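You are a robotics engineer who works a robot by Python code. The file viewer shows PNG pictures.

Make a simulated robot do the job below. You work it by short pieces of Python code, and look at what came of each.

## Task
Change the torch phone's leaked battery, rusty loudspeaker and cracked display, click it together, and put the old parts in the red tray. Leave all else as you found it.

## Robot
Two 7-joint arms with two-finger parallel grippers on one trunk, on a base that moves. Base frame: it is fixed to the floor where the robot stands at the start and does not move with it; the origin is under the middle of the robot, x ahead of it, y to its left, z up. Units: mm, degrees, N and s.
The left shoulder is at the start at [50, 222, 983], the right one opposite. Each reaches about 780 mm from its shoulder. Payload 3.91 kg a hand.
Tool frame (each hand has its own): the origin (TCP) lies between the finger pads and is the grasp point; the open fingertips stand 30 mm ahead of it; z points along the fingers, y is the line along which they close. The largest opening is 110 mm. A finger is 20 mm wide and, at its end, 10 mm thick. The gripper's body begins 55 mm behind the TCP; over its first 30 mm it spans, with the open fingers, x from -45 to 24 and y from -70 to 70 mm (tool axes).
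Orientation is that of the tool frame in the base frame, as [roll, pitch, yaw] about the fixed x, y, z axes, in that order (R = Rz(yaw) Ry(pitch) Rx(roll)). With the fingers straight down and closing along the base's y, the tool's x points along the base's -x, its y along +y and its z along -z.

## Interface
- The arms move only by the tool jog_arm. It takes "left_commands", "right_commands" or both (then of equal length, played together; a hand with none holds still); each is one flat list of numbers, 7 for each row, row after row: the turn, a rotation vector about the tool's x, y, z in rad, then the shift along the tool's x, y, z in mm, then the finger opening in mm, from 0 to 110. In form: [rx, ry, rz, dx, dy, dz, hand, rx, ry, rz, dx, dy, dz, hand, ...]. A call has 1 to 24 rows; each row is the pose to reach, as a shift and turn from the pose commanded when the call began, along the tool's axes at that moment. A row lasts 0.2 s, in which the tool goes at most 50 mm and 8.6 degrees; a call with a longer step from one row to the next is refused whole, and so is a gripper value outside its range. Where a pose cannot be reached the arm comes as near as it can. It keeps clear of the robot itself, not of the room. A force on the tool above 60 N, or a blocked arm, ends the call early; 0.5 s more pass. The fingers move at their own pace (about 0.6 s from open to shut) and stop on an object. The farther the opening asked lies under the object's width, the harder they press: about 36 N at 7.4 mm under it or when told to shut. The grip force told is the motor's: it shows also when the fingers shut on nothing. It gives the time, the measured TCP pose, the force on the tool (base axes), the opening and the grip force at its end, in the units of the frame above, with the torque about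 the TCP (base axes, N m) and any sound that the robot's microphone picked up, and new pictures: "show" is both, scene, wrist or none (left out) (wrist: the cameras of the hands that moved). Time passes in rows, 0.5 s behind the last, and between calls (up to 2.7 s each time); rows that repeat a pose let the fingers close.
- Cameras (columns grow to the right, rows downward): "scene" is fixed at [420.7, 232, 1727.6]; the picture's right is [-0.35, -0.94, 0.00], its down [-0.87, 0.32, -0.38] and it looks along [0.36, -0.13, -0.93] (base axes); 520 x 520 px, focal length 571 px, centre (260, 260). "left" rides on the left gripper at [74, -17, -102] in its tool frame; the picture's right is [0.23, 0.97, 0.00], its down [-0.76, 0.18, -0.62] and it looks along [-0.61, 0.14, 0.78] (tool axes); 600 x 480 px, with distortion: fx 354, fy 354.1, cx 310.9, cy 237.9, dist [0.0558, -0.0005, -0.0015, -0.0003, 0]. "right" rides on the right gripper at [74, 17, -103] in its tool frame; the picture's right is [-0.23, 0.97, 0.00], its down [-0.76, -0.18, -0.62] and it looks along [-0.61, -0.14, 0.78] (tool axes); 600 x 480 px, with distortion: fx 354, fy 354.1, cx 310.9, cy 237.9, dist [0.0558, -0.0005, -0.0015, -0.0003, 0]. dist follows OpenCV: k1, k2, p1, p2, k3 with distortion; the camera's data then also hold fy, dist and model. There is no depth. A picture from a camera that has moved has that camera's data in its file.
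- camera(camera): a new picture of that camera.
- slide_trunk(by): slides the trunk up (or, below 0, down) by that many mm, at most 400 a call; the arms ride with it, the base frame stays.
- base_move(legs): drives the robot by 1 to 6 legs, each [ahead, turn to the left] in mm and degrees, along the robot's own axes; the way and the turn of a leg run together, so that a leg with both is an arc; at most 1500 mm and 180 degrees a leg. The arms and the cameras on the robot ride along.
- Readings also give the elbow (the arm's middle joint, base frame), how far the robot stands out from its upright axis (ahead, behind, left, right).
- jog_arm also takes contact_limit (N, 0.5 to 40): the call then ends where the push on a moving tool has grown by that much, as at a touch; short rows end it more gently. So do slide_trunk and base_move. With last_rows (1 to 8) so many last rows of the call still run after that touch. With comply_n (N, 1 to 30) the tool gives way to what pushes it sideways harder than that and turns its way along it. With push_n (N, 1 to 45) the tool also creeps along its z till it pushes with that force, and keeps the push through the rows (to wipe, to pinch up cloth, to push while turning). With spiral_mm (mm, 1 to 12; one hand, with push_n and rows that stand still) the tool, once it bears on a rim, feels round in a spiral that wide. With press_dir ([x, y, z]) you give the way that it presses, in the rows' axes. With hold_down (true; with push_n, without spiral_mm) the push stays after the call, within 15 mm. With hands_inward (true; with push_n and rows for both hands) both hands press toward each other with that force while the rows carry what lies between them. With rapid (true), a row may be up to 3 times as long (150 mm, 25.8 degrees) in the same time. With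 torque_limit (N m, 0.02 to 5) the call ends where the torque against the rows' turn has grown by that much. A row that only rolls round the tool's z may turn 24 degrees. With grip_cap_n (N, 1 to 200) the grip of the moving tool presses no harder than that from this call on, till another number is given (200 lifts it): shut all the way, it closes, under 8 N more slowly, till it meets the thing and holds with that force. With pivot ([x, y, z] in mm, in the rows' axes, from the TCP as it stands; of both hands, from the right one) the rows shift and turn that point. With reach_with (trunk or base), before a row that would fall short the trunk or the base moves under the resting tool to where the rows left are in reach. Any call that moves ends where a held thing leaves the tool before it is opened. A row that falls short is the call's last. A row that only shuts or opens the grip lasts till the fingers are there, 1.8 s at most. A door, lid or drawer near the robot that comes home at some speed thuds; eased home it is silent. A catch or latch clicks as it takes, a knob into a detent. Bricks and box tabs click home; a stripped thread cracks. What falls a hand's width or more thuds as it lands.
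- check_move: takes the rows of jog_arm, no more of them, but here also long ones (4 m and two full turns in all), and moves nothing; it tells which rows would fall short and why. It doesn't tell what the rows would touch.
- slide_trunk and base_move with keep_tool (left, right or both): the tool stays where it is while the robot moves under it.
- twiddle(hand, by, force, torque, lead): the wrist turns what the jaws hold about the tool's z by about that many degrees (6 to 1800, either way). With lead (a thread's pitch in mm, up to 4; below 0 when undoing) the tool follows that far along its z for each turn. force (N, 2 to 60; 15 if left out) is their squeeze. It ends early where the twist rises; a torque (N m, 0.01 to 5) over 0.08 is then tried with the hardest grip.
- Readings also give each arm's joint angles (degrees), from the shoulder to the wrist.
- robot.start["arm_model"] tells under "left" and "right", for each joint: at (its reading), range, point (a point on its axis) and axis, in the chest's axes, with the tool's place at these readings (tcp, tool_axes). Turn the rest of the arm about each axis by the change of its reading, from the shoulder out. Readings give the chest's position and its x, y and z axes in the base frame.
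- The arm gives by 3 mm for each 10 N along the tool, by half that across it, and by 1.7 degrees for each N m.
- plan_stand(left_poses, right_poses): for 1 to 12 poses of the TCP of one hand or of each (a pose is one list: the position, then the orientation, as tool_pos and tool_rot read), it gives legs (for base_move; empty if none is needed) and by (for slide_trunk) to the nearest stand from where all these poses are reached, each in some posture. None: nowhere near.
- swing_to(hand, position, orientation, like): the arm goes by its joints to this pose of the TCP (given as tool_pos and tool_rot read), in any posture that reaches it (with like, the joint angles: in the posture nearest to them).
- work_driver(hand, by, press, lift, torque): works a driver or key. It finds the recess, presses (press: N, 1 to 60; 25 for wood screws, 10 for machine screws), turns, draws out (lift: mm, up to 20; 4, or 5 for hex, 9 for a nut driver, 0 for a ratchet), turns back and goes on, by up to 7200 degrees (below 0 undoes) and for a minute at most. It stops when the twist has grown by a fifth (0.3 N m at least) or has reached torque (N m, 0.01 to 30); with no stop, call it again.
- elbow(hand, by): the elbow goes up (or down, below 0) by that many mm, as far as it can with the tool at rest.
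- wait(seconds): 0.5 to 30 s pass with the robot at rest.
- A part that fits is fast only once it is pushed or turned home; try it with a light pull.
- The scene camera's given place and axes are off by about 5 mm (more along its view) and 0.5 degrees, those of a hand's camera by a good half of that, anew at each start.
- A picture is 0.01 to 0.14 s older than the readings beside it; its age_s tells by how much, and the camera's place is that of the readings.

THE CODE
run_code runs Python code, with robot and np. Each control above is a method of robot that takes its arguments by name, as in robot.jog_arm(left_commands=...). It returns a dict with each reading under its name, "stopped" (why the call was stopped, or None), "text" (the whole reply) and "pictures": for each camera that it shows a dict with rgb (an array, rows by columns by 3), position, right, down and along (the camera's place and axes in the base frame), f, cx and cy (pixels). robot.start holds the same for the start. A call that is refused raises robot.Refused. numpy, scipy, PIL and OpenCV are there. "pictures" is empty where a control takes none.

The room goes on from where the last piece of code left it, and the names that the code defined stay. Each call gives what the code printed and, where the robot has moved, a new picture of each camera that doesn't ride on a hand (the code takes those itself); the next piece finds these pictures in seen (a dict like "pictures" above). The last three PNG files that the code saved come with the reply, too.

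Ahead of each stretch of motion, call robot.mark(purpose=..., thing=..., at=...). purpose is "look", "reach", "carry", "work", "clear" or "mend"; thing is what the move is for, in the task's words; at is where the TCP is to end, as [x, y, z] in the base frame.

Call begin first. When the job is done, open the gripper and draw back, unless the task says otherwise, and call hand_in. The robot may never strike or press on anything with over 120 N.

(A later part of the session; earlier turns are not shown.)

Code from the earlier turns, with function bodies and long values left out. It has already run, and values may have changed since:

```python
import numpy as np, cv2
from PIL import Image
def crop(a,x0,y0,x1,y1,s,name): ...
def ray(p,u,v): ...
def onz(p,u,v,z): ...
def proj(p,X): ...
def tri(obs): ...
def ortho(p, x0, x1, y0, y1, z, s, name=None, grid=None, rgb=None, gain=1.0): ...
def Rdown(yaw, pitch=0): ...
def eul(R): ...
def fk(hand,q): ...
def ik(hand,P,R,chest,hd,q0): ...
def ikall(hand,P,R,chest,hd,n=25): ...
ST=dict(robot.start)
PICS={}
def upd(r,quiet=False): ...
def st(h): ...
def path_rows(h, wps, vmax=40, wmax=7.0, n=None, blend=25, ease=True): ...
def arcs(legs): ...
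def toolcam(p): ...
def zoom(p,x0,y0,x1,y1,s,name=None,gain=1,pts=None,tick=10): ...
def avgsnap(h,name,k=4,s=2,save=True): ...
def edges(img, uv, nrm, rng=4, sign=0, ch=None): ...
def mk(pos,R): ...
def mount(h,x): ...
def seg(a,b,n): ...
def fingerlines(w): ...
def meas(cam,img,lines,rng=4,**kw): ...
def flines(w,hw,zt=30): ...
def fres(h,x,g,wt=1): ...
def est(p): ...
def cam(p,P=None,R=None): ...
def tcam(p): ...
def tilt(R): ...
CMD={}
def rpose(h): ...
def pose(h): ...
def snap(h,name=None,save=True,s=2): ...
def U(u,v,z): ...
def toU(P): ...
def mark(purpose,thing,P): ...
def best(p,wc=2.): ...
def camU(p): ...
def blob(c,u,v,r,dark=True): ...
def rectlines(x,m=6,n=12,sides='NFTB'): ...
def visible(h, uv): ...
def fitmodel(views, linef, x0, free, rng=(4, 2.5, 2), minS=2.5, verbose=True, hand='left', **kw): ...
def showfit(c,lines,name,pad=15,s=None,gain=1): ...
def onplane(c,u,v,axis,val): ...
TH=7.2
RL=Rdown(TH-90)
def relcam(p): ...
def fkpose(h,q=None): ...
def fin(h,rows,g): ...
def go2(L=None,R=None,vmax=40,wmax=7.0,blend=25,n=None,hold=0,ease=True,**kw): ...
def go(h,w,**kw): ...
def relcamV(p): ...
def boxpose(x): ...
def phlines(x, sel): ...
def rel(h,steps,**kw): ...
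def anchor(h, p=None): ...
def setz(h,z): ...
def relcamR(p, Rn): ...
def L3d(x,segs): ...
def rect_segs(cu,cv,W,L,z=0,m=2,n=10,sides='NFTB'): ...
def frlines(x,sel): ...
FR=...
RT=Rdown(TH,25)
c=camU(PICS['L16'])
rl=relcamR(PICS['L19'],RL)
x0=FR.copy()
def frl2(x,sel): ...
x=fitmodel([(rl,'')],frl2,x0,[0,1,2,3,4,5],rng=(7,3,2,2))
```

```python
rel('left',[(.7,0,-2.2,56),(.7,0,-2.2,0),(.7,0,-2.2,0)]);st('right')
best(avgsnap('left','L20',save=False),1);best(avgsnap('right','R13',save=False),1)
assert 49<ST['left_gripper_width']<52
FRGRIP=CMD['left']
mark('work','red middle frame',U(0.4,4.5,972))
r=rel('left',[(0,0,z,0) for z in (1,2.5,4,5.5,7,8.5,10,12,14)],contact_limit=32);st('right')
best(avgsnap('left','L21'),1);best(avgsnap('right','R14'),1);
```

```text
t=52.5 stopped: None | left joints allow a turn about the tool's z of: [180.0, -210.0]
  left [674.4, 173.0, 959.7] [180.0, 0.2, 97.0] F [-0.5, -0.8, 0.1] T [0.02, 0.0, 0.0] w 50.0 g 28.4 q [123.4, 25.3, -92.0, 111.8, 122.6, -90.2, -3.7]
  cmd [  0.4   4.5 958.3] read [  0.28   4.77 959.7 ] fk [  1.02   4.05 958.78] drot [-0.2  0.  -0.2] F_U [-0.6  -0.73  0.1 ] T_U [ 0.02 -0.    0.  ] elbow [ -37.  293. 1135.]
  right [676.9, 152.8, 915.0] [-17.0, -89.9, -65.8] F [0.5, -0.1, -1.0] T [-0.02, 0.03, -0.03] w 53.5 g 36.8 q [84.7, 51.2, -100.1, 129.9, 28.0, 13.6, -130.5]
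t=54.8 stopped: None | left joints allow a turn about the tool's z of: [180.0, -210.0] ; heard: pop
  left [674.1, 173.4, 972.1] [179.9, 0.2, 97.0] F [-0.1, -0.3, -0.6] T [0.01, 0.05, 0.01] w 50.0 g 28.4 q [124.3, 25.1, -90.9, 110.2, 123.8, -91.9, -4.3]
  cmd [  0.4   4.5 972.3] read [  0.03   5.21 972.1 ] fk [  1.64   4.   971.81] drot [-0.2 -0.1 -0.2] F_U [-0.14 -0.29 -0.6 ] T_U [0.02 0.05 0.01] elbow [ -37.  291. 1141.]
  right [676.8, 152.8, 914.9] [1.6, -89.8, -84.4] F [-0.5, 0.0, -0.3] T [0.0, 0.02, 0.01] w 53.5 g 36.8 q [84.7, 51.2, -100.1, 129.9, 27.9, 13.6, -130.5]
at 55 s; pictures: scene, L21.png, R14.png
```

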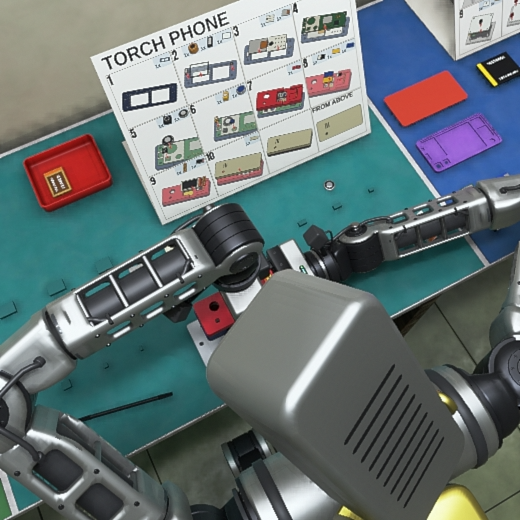

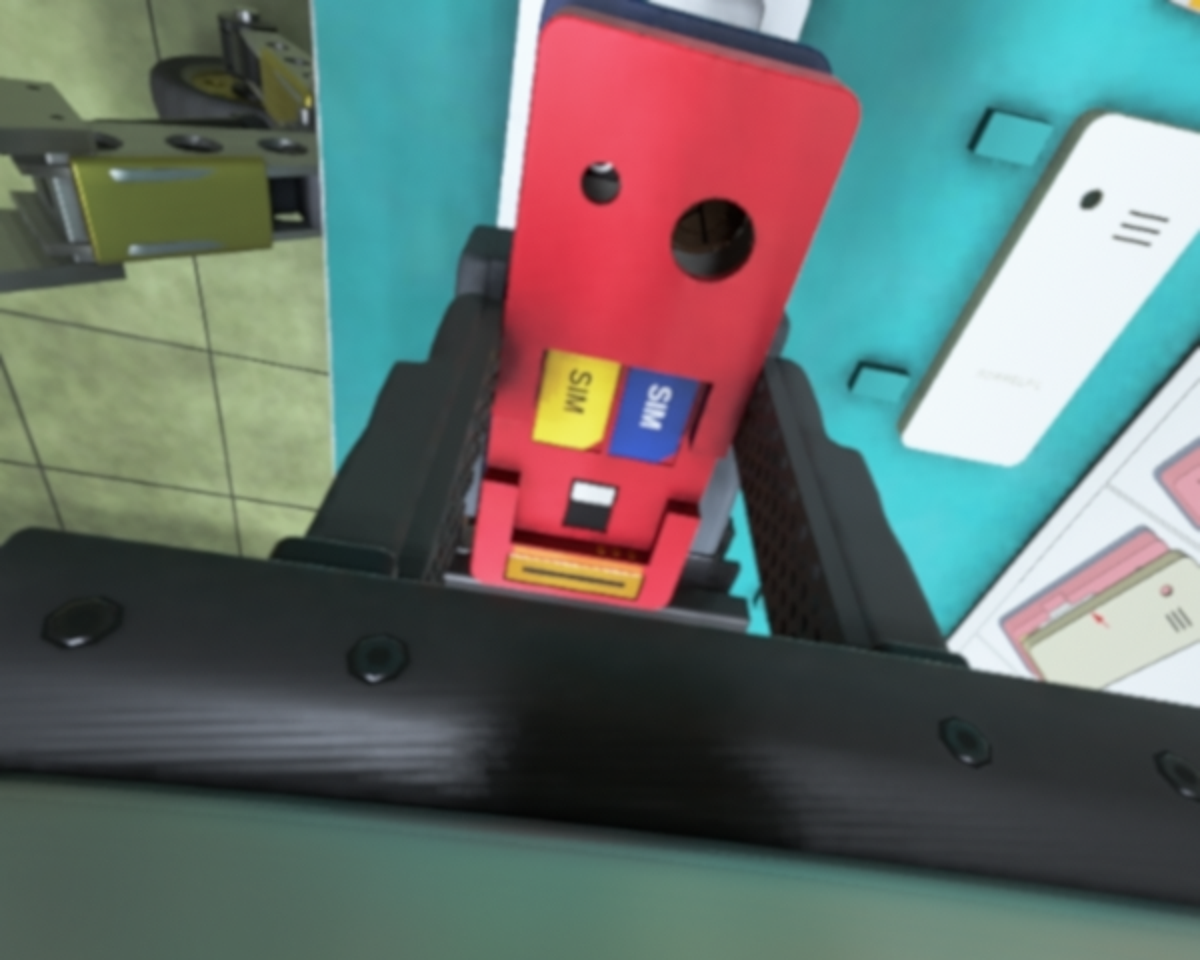

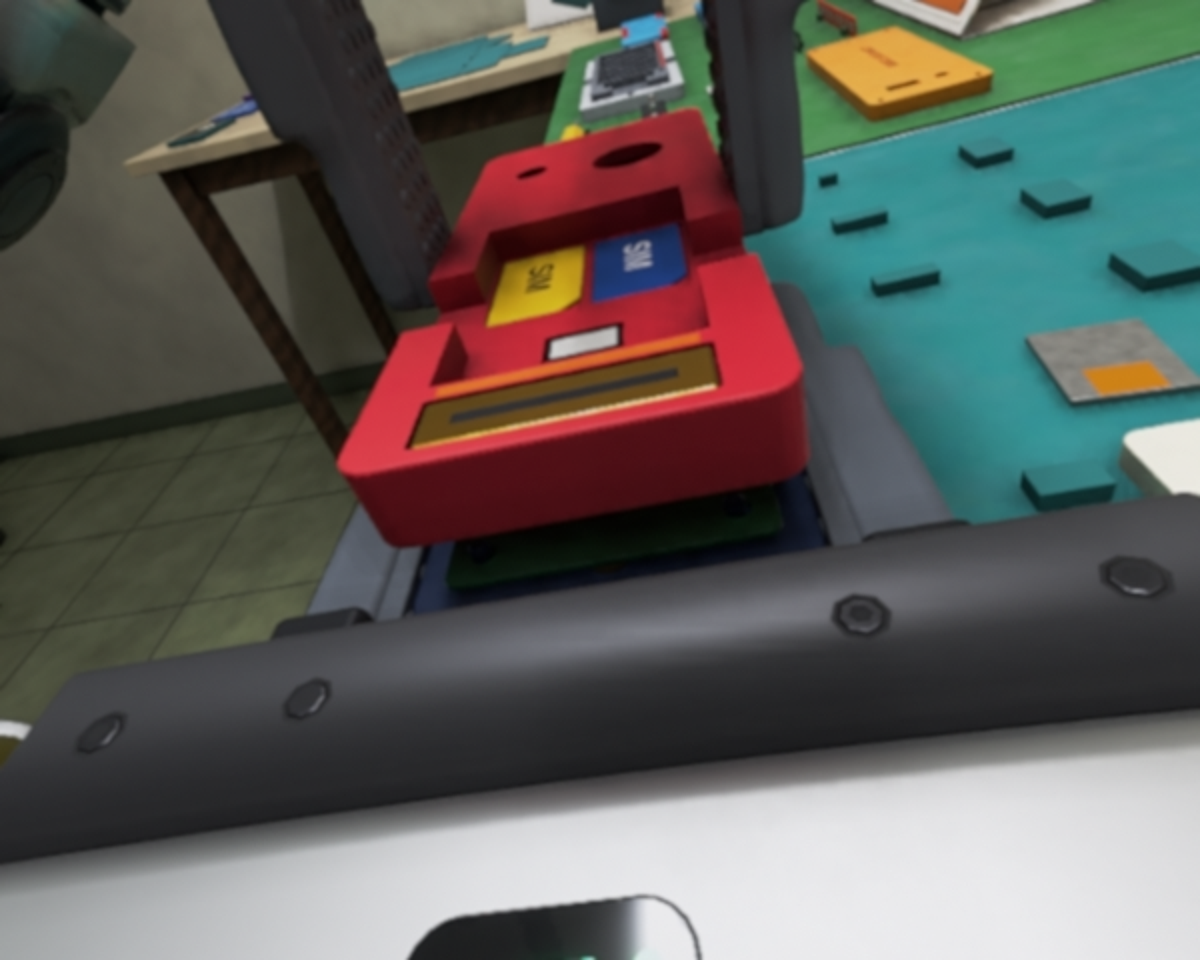

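```python
mark('carry','red middle frame',U(258,150,856.5))
go('left',[(U(0.4,4.5,992),RL,0),(U(110,70,985),RL,0),(U(245,145,915),RL,0),(U(258,150,890),RL,0),(U(258,150,865),RL,0)],vmax=38,blend=18)
best(avgsnap('left','L22',save=False),1);best(avgsnap('right','R15'),1)
r=rel('left',[(0,0,-z,0) for z in (2,4,5.5,7,8,9,10,11,12)],contact_limit=3)
P,R=anchor('left');best(avgsnap('left','L23'),0.01);
```

```text
t=57.7 stopped: None | left joints allow a turn about the tool's z of: [110.0, -230.0]
  left [909.9, 351.1, 863.6] [179.9, 0.2, 97.0] F [-0.4, 0.3, -1.0] T [0.0, 0.01, -0.04] w 50.0 g 27.8 q [103.1, 25.3, -100.9, 58.8, 102.8, -91.6, -57.2]
  cmd [258. 150. 865.] read [256.24 151.95 863.6 ] fk [257.1  151.27 864.5 ] drot [-0.2 -0.1 -0.2] F_U [-0.36  0.35 -1.  ] T_U [ 0.    0.01 -0.04] elbow [   5.  291. 1042.]
t=59.6 stopped: stopped in row 7 (left hand): the force on the tool changed by as much as was asked; the commanded pose now lies on the row's line, as far along as the tool got | left joints allow a turn about the tool's z of: [110.0, -230.0] ; stopped in row 7 (left hand): the force on the tool changed by as much as was asked; the commanded pose now lies on the row's line, as far along as the tool got
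  left [911.2, 350.3, 857.6] [180.0, 0.1, 97.0] F [-0.7, 0.7, 0.1] T [0.05, 0.0, -0.01] w 50.0 g 28.4 q [102.7, 25.1, -102.1, 58.8, 103.3, -90.3, -57.3]
  cmd [258. 150. 853.] read [257.43 151.   857.6 ] fk [259.39 150.85 858.59] drot [-0.1  0.  -0.2] F_U [-0.61  0.78  0.1 ] T_U [ 0.05 -0.01 -0.01] elbow [   8.  291. 1043.]
  !! stopped: chain uncertain
  anchor [257.43 151.   857.6 ] [258.56 150.41 858.65] [259.39 150.85 858.59] old [258. 150. 853.]
at 60 s; pictures: scene, R15.png, L23.png
```

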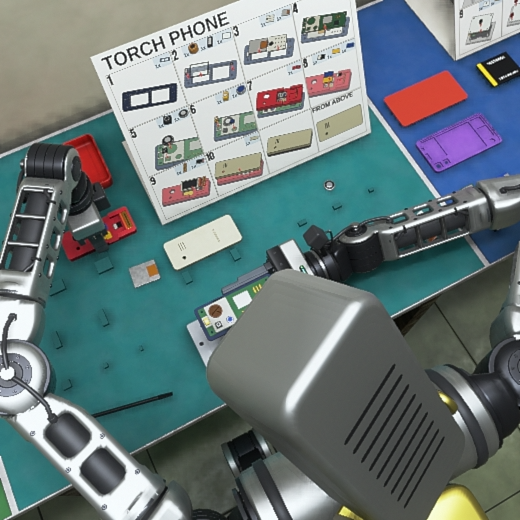

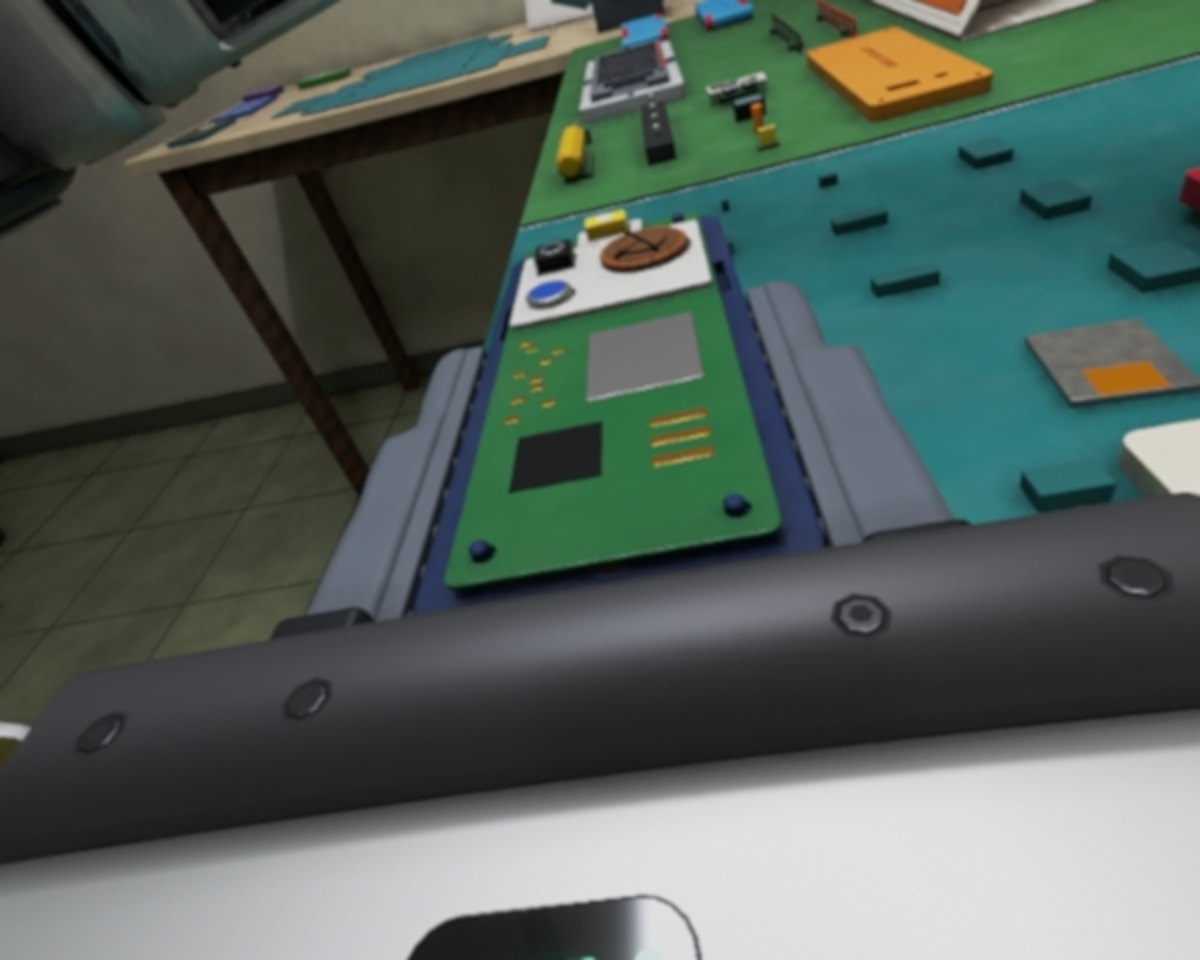

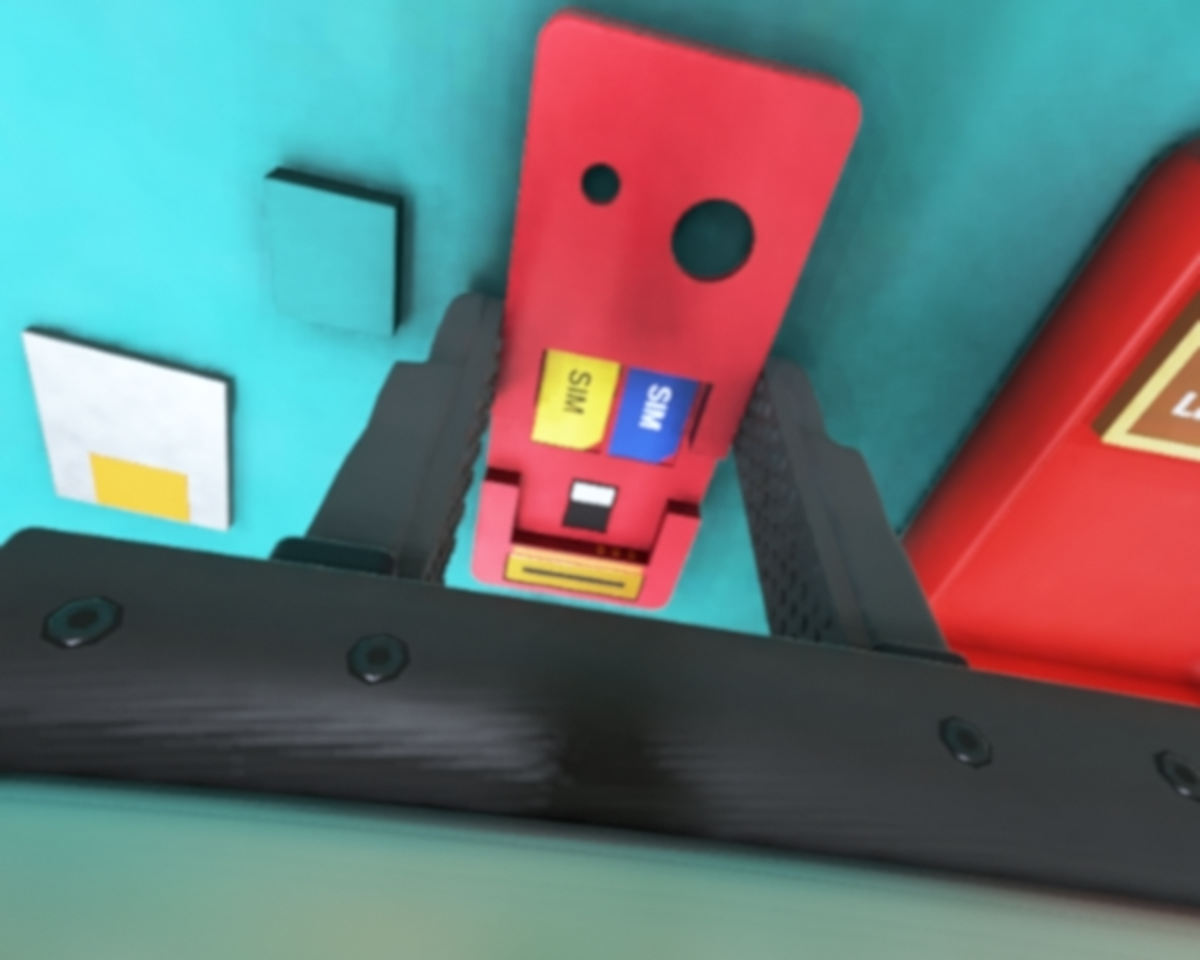

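```python
setz('left',858.2);FRPUT=CMD['left']
rv=relcamV(PICS['R15'])
zoom(rv,240,95,385,185,9,'a.png',gain=1.3)
zoom(rv,195,200,425,315,6,'b.png',gain=1.8)
ortho(rv,-40,40,-55,90,12.5,11,'c.png',10,gain=1.3);
```

```text
at 60 s; pictures: a.png, b.png, c.png
```

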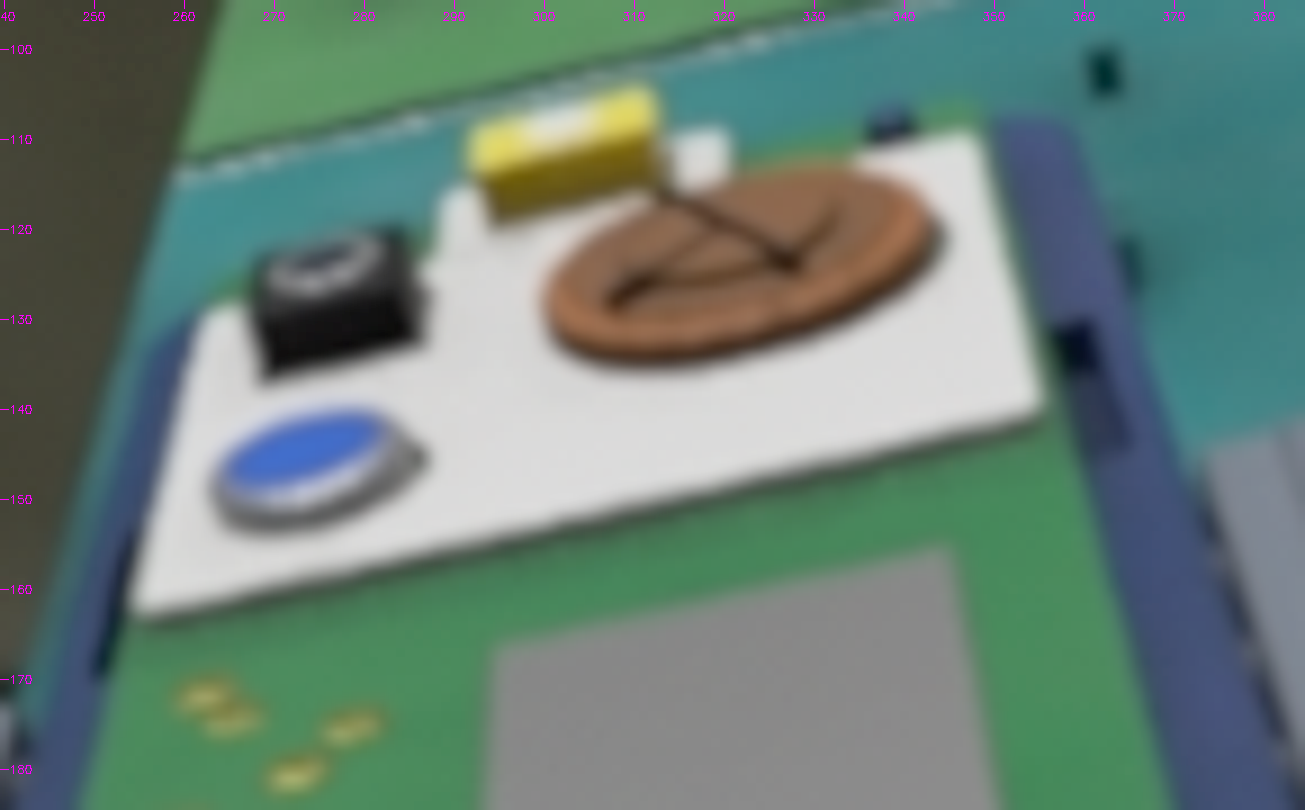

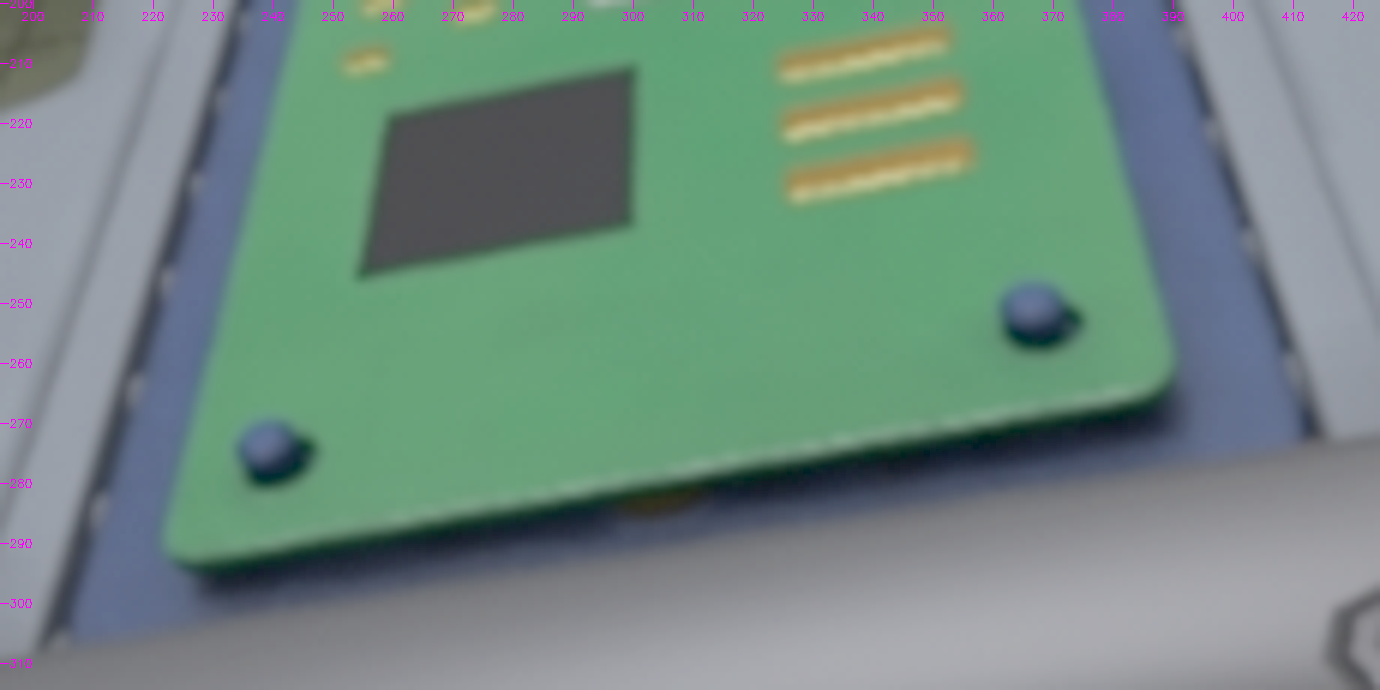

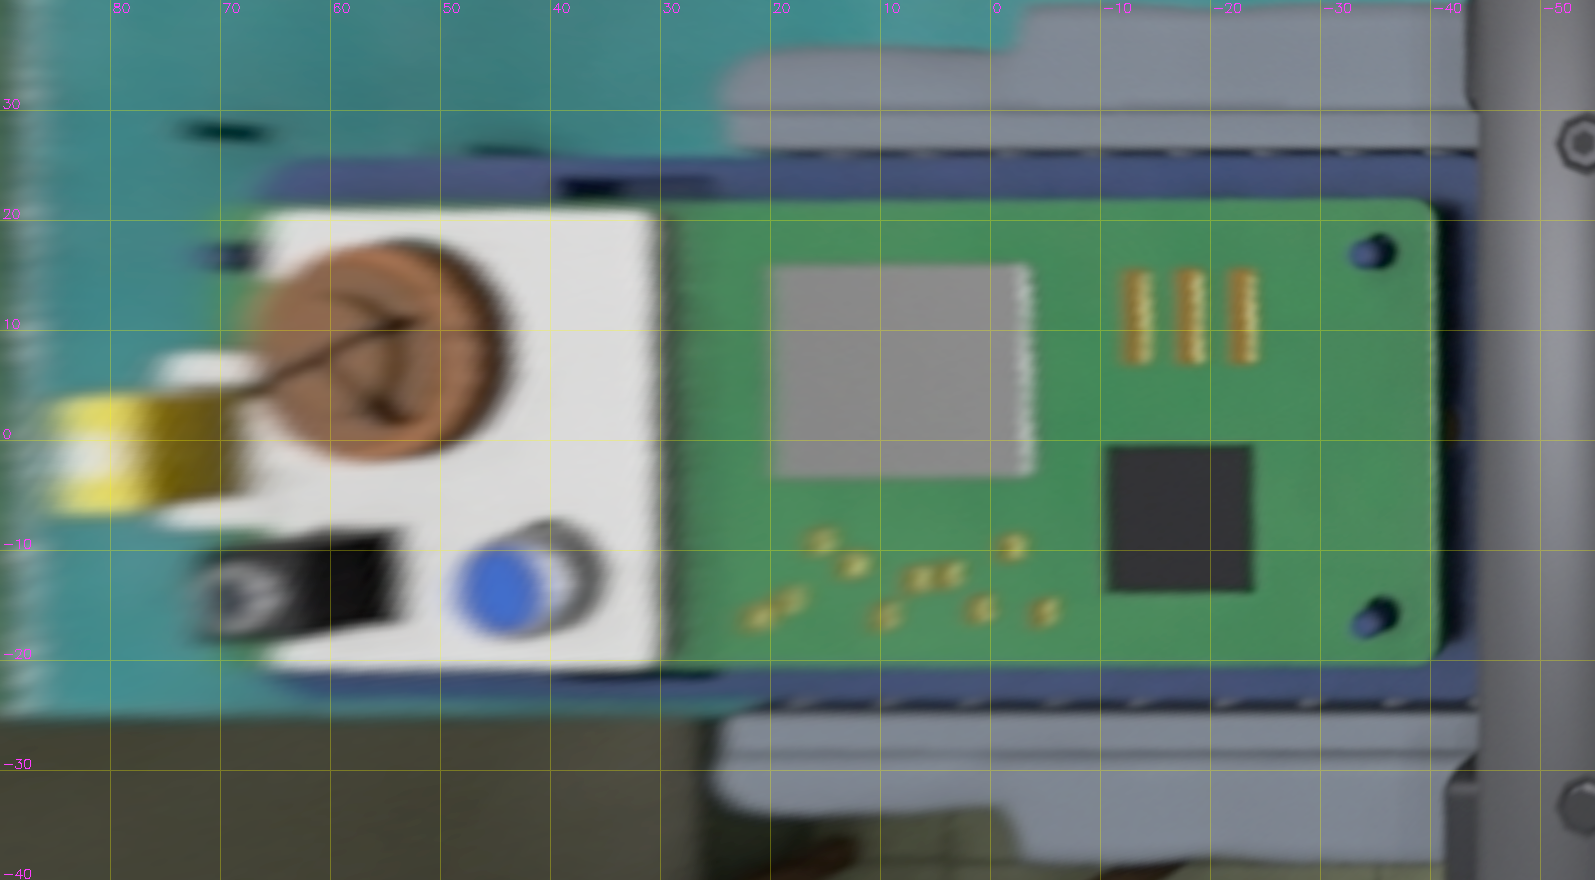

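```python
mark('clear','red middle frame',U(258,150,880))
rel('left',[(0,0,0,60)])
best(avgsnap('left','L24',save=False),1)
RO=np.array([0.3,-15.3,915.2]);RS=Rdown(TH-20)
mark('reach','rusty loudspeaker',U(12.8,37.2,968))
go('left',[(U(258,150,885),RL,60),(U(215,135,945),Rdown(TH-75),50),(U(70,70,992),Rdown(TH-30),28),(U(14,38,985),RS,24),(U(12.8,37.2,968),RS,24)],vmax=36,blend=18,hold=4)
best(avgsnap('left','L25'),1);best(avgsnap('right','R16'),1);
```

```text
t=60.1 stopped: None | left joints allow a turn about the tool's z of: [110.0, -230.0]
  left [911.2, 350.4, 857.6] [180.0, 0.1, 97.0] F [0.3, -0.2, -0.3] T [0.01, 0.03, 0.01] w 59.9 g 0.0 q [102.7, 25.1, -102.1, 58.8, 103.3, -90.3, -57.3]
  cmd [258.  150.  858.2] read [257.44 151.1  857.6 ] fk [259.39 150.85 858.69] drot [-0.1  0.  -0.2] F_U [ 0.27 -0.24 -0.3 ] T_U [0.01 0.03 0.01] elbow [   8.  291. 1043.]
t=63.8 stopped: None | left joints allow a turn about the tool's z of: [240.0, -150.0]
  left [683.2, 207.5, 967.0] [180.0, 0.1, 167.4] F [-0.5, 0.4, -1.3] T [0.05, -0.02, -0.02] w 23.9 g 0.0 q [128.9, 30.8, -98.5, 112.2, 125.1, -89.0, 59.2]
  cmd [ 12.8  37.2 968. ] read [ 13.33  37.9  967.  ] fk [ 15.83  38.35 967.08] drot [-0.03 -0.09  0.2 ] F_U [-0.45  0.46 -1.3 ] T_U [ 0.05 -0.03 -0.02] elbow [ -60.  318. 1148.]
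at 64 s; pictures: scene, L25.png, R16.png
```

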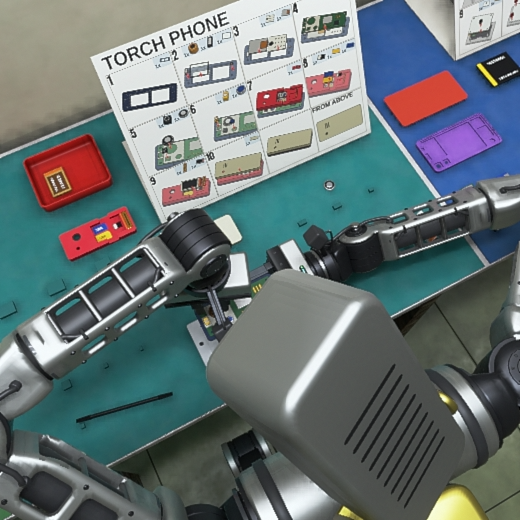

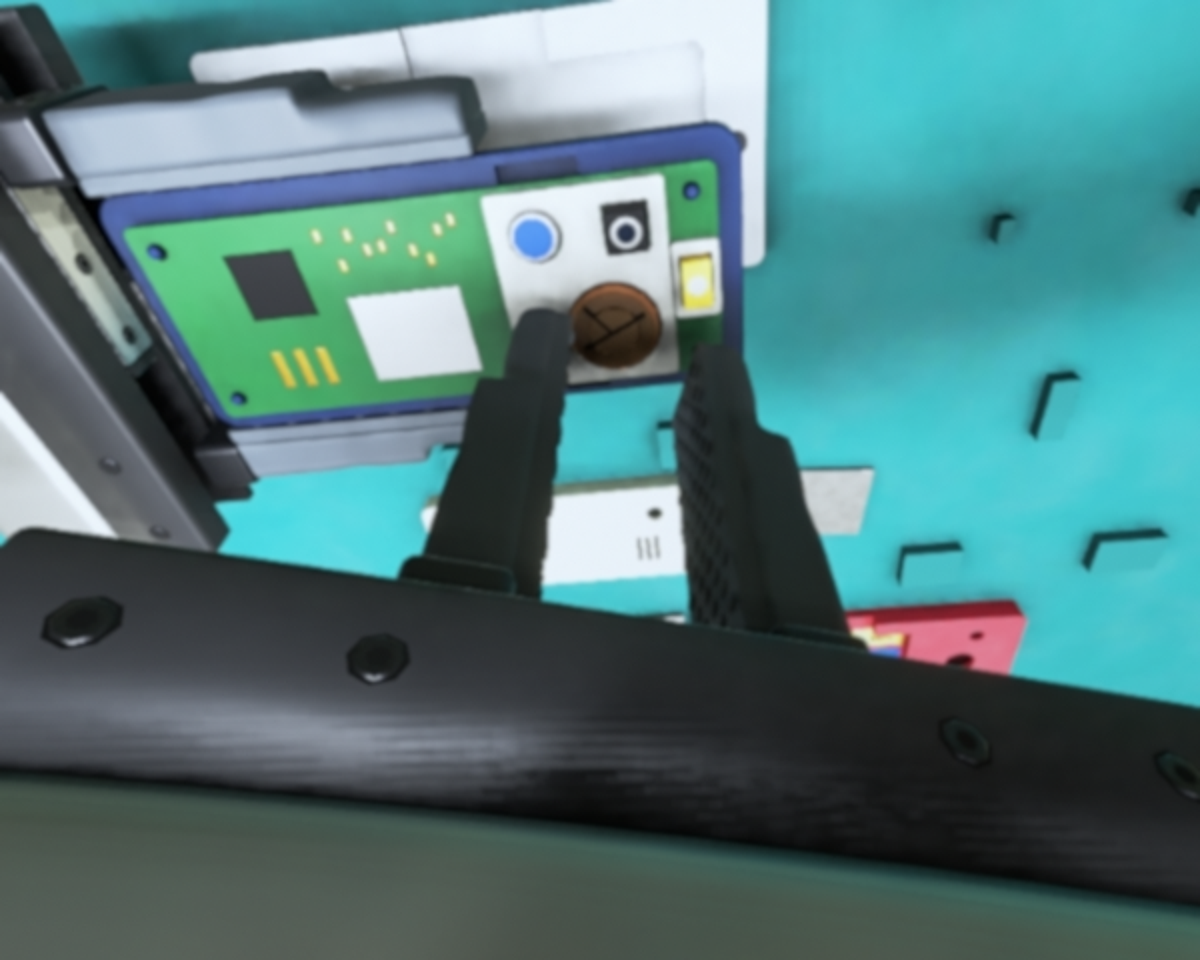

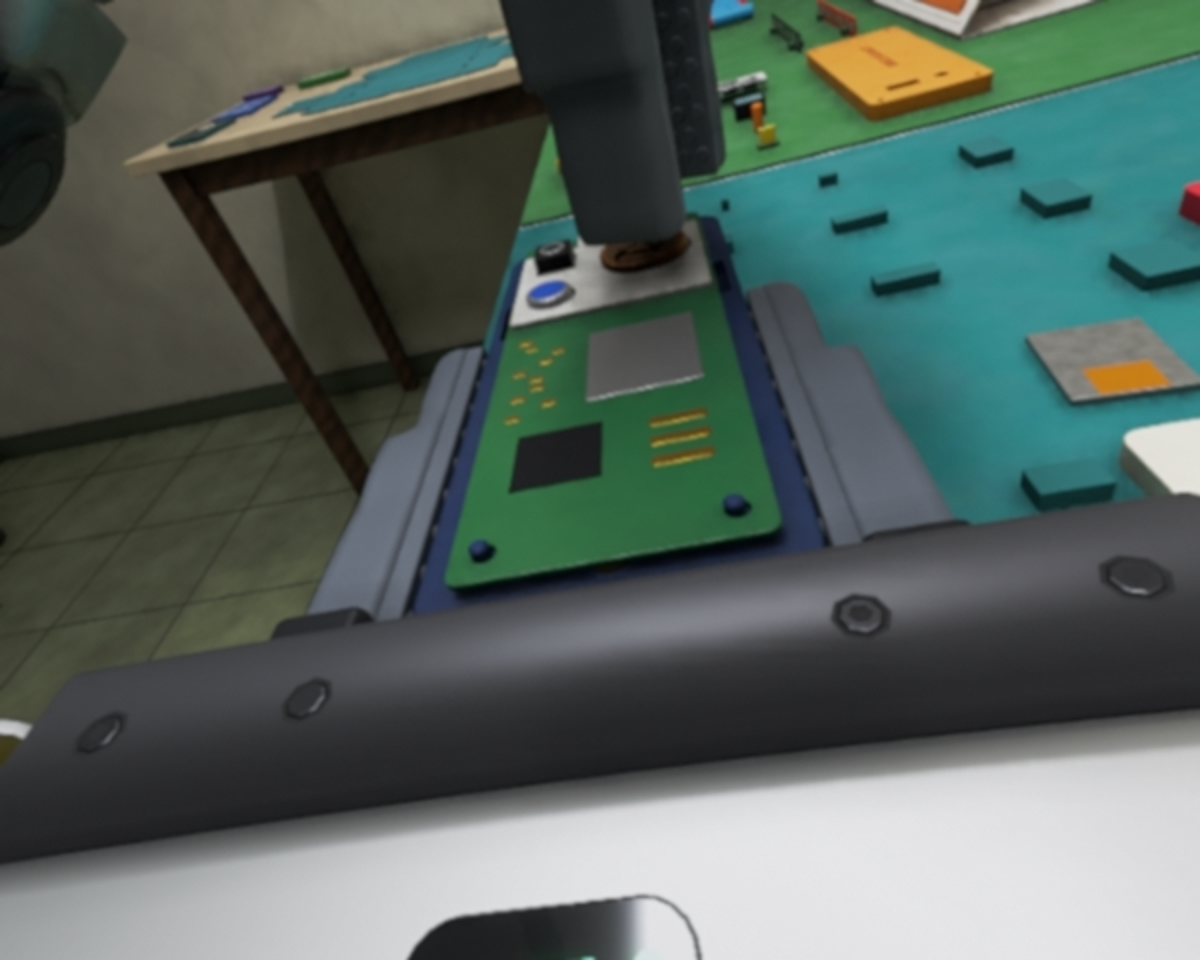

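```python
PHR=np.array([-0.01,17.65,8.5,0.01,-0.22,0.07])   # phone frame (shell top centre) in the right hand's frame
def xf(x,Xs): R,c=boxpose(x);return [R.apply(X)+c for X in Xs]
def rl_(cu,cv,W,L,z,m=2,n=10,sides='NFTB'): return [seg(a,b,k) for a,b,k in rect_segs(cu,cv,W,L,z,m,n,sides)]
def circ(cu,cv,r,z,a0=0,a1=360,n=24): a=np.radians(np.linspace(a0,a1,n));return np.stack([cu+r*np.cos(a),cv+r*np.sin(a),np.full(n,z)],1)
rl=relcamR(PICS['L25'],RS);rv=relcamV(PICS['R15'])
def camIn(c,x):
    R,t=boxpose(x);Ri=R.inv();return dict(c,position=Ri.apply(c['position']-t),right=Ri.apply(c['right']),down=Ri.apply(c['down']),along=Ri.apply(c['along']))
xl=np.array([-13.5,-35.3,-43.8,0,0,0])
a=ortho(camIn(rl,xl),-35,35,-70,70,2,11,None,10);b=ortho(camIn(rv,PHR),-35,35,-70,70,2,11,None,10,gain=1.3)
Image.fromarray(np.vstack([a,b])).save('a.png')
zoom(rl,230,55,385,200,8,'b.png');
```

```text
at 64 s; pictures: a.png, b.png
```

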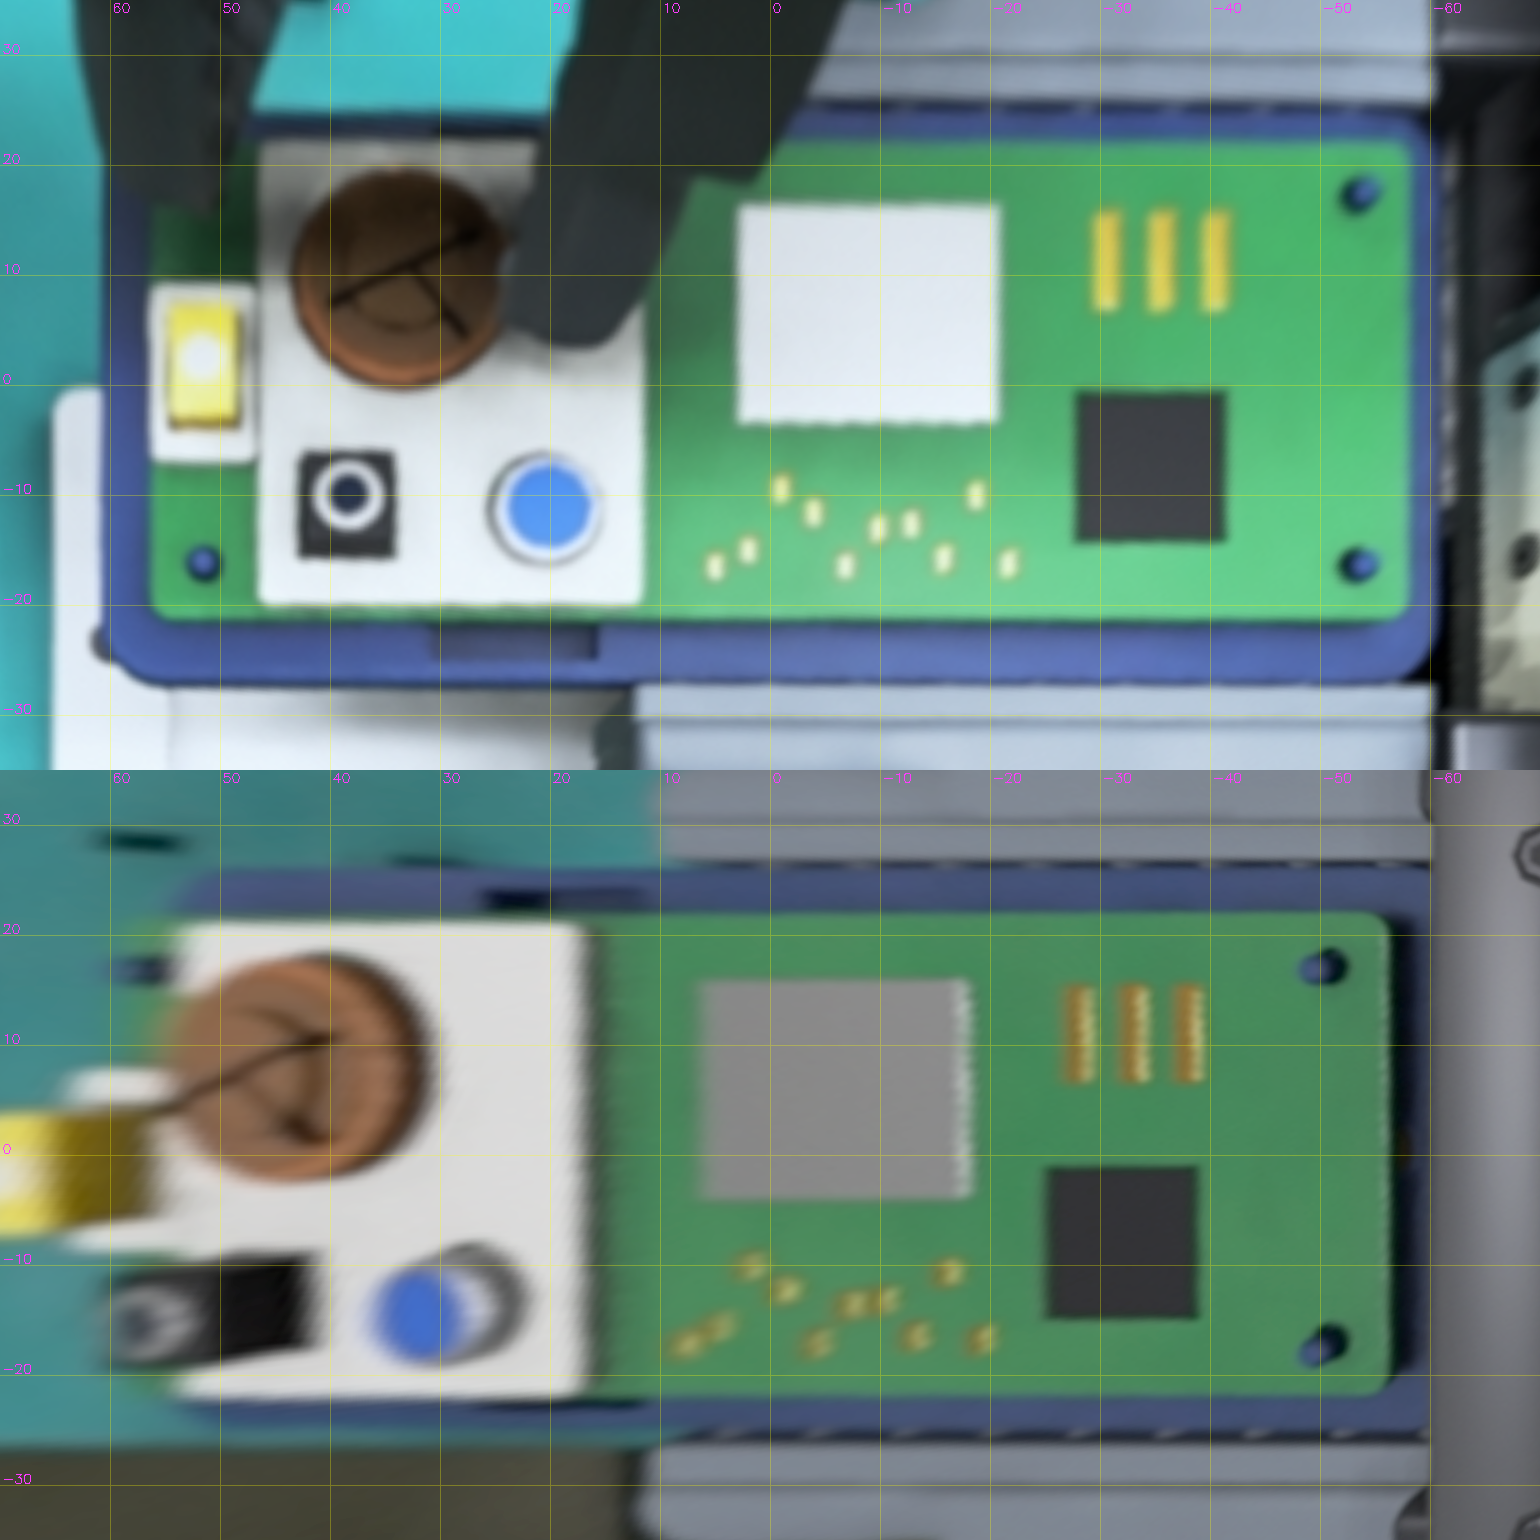

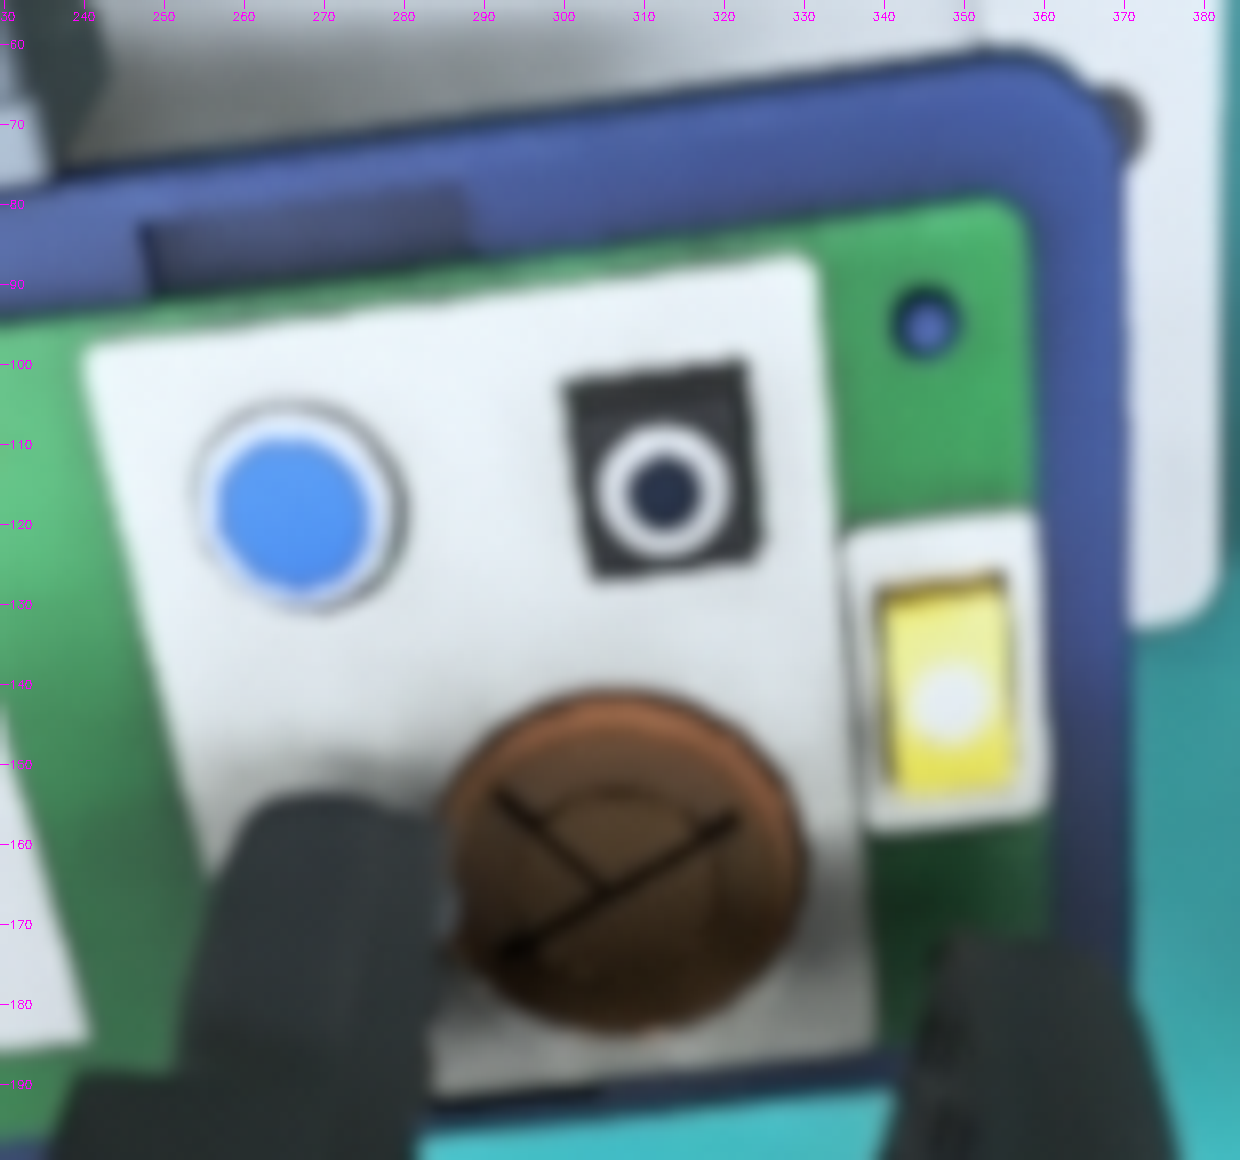

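```python
names=dict(bW=43.2,bL=113.5,bz=2.6,bv=0, hW=41.8,hv=29.5,hL=34.5,hz=4.6, cu=-7.6,cv=-34,cW=13.7,cL=13.7, su=6.3,sv=-8.5,sW=19.7,sL=23.6,sz=2.8, ku=8.3,kv=34,kr=9.9,kz=6.0, vu=-12.7,vv=21,vr=3.9,vz=6.4, shz=0,shW=53.4,shL=122)
keys=list(names)
def bdl(x,sel):
    d=dict(zip(keys,x[6:]));L=[]
    L+=rl_(d['cu'],d['cv'],d['cW'],d['cL'],d['bz'],1.5,8)
    L+=rl_(d['su'],d['sv'],d['sW'],d['sL'],d['sz'],2,8,'NFT' if sel=='R' else 'NFTB')
    W,v0,v1,z=d['bW']/2,d['bv']-d['bL']/2,d['bv']+d['bL']/2,d['bz']
    L+=[seg([-W,v0+4,z],[-W,8,z],14),seg([W,v0+4,z],[W,-5,z],14),seg([-W+4,v0,z],[W-4,v0,z],10)]
    hW,h0,h1,hz=d['hW']/2,d['hv']-d['hL']/2,d['hv']+d['hL']/2,d['hz']
    sW=d['shW']/2
    if sel=='L':
        L+=[seg([-W+3,v1,z],[-9,v1,z],5),seg([-hW,h0+2,hz],[-hW,h1-2,hz],10),seg([-hW+2,h0,hz],[3,h0,hz],8),seg([-hW+2,h1,hz],[-9,h1,hz],5),seg([11,h1,hz],[hW-2,h1,hz],4),seg([hW,24,hz],[hW,h1-2,hz],6)]
        L+=[circ(d['ku'],d['kv'],d['kr'],d['kz'],-40,60,8),circ(d['vu'],d['vv'],d['vr'],d['vz'],0,345,16)]
        L+=[seg([sW,24,d['shz']],[sW,44,d['shz']],6),seg([-18,d['shL']/2,d['shz']],[12,d['shL']/2,d['shz']],8)]
        return xf(x[:6],L)
    L+=[seg([-hW,h0+2,hz],[-hW,h1-4,hz],10),seg([hW,h0+2,hz],[hW,h1-2,hz],10),seg([-hW+2,h0,hz],[hW-2,h0,hz],12),seg([14,h1,hz],[hW-1,h1,hz],3)]
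    L+=[circ(d['ku'],d['kv'],d['kr'],d['kz'],135,200,6),circ(d['ku'],d['kv'],d['kr'],d['kz'],10,65,5),circ(d['vu'],d['vv'],d['vr'],d['vz'],0,345,16)]
    L+=[seg([sW,15,d['shz']],[sW,52,d['shz']],10),seg([-sW,15,d['shz']],[-sW,52,d['shz']],10)]
    return xf(PHR,L)
x0=np.r_[-13.5,-36,-44.3,0,0,0,list(names.values())]
x1=fitmodel([(rl,'L')],bdl,x0,[0,1,2,3,4,5],rng=(5,3))
free=[i for i in range(len(x0)) if i<6 or keys[i-6] not in('shW',)]
BD=fitmodel([(rl,'L'),(rv,'R')],bdl,x1,free,rng=(3.5,2.5,2,2),verbose=True)
D=dict(zip(keys,BD[6:].round(2)));print({k:float(v) for k,v in D.items()})
showfit(rl,bdl(BD,'L'),'a.png');showfit(rv,bdl(BD,'R'),'b.png',gain=1.3);
```

```text
fit [-13.17 -35.76 -44.78  -1.76   0.19  -0.56  43.2  113.5    2.6    0.    41.8   29.5   34.5    4.6   -7.6  -34.    13.7   13.7    6.3   -8.5   19.7   23.6
   2.8    8.3   34.     9.9    6.   -12.7   21.     3.9    6.4    0.    53.4  122.  ] n [[8, 8, 8, 8, 8, 8, 8, 8, 14, 14, 10, 5, 10, 8, 5, 4, 6, 8, 15, 6, 8]] med 0.3 rms 0.64
fit [-12.23 -39.07 -45.45   0.69  -0.31   0.12  43.93 116.4    1.94   1.98  42.17  32.74  35.2    2.95  -8.01 -31.96  13.96  14.02   5.95  -5.83  19.94  24.12
   2.04   7.9   37.37   9.91   4.42 -12.92  24.23   3.63   5.22  -2.    53.4  130.36] n [[8, 8, 8, 8, 8, 8, 8, 8, 14, 14, 10, 5, 10, 8, 5, 4, 5, 8, 16, 6, 8], [8, 8, 8, 8, 8, 8, 8, 14, 14, 10, 10, 10, 12, 3, 6, 4, 14, 9, 5]] med 0.1 rms 0.31
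{'bW': 43.93, 'bL': 116.4, 'bz': 1.94, 'bv': 1.98, 'hW': 42.17, 'hv': 32.74, 'hL': 35.2, 'hz': 2.95, 'cu': -8.01, 'cv': -31.96, 'cW': 13.96, 'cL': 14.02, 'su': 5.95, 'sv': -5.83, 'sW': 19.94, 'sL': 24.12, 'sz': 2.04, 'ku': 7.9, 'kv': 37.37, 'kr': 9.91, 'kz': 4.42, 'vu': -12.92, 'vv': 24.23, 'vr': 3.63, 'vz': 5.22, 'shz': -2.0, 'shW': 53.4, 'shL': 130.36}
at 64 s; pictures: a.png, b.png
```

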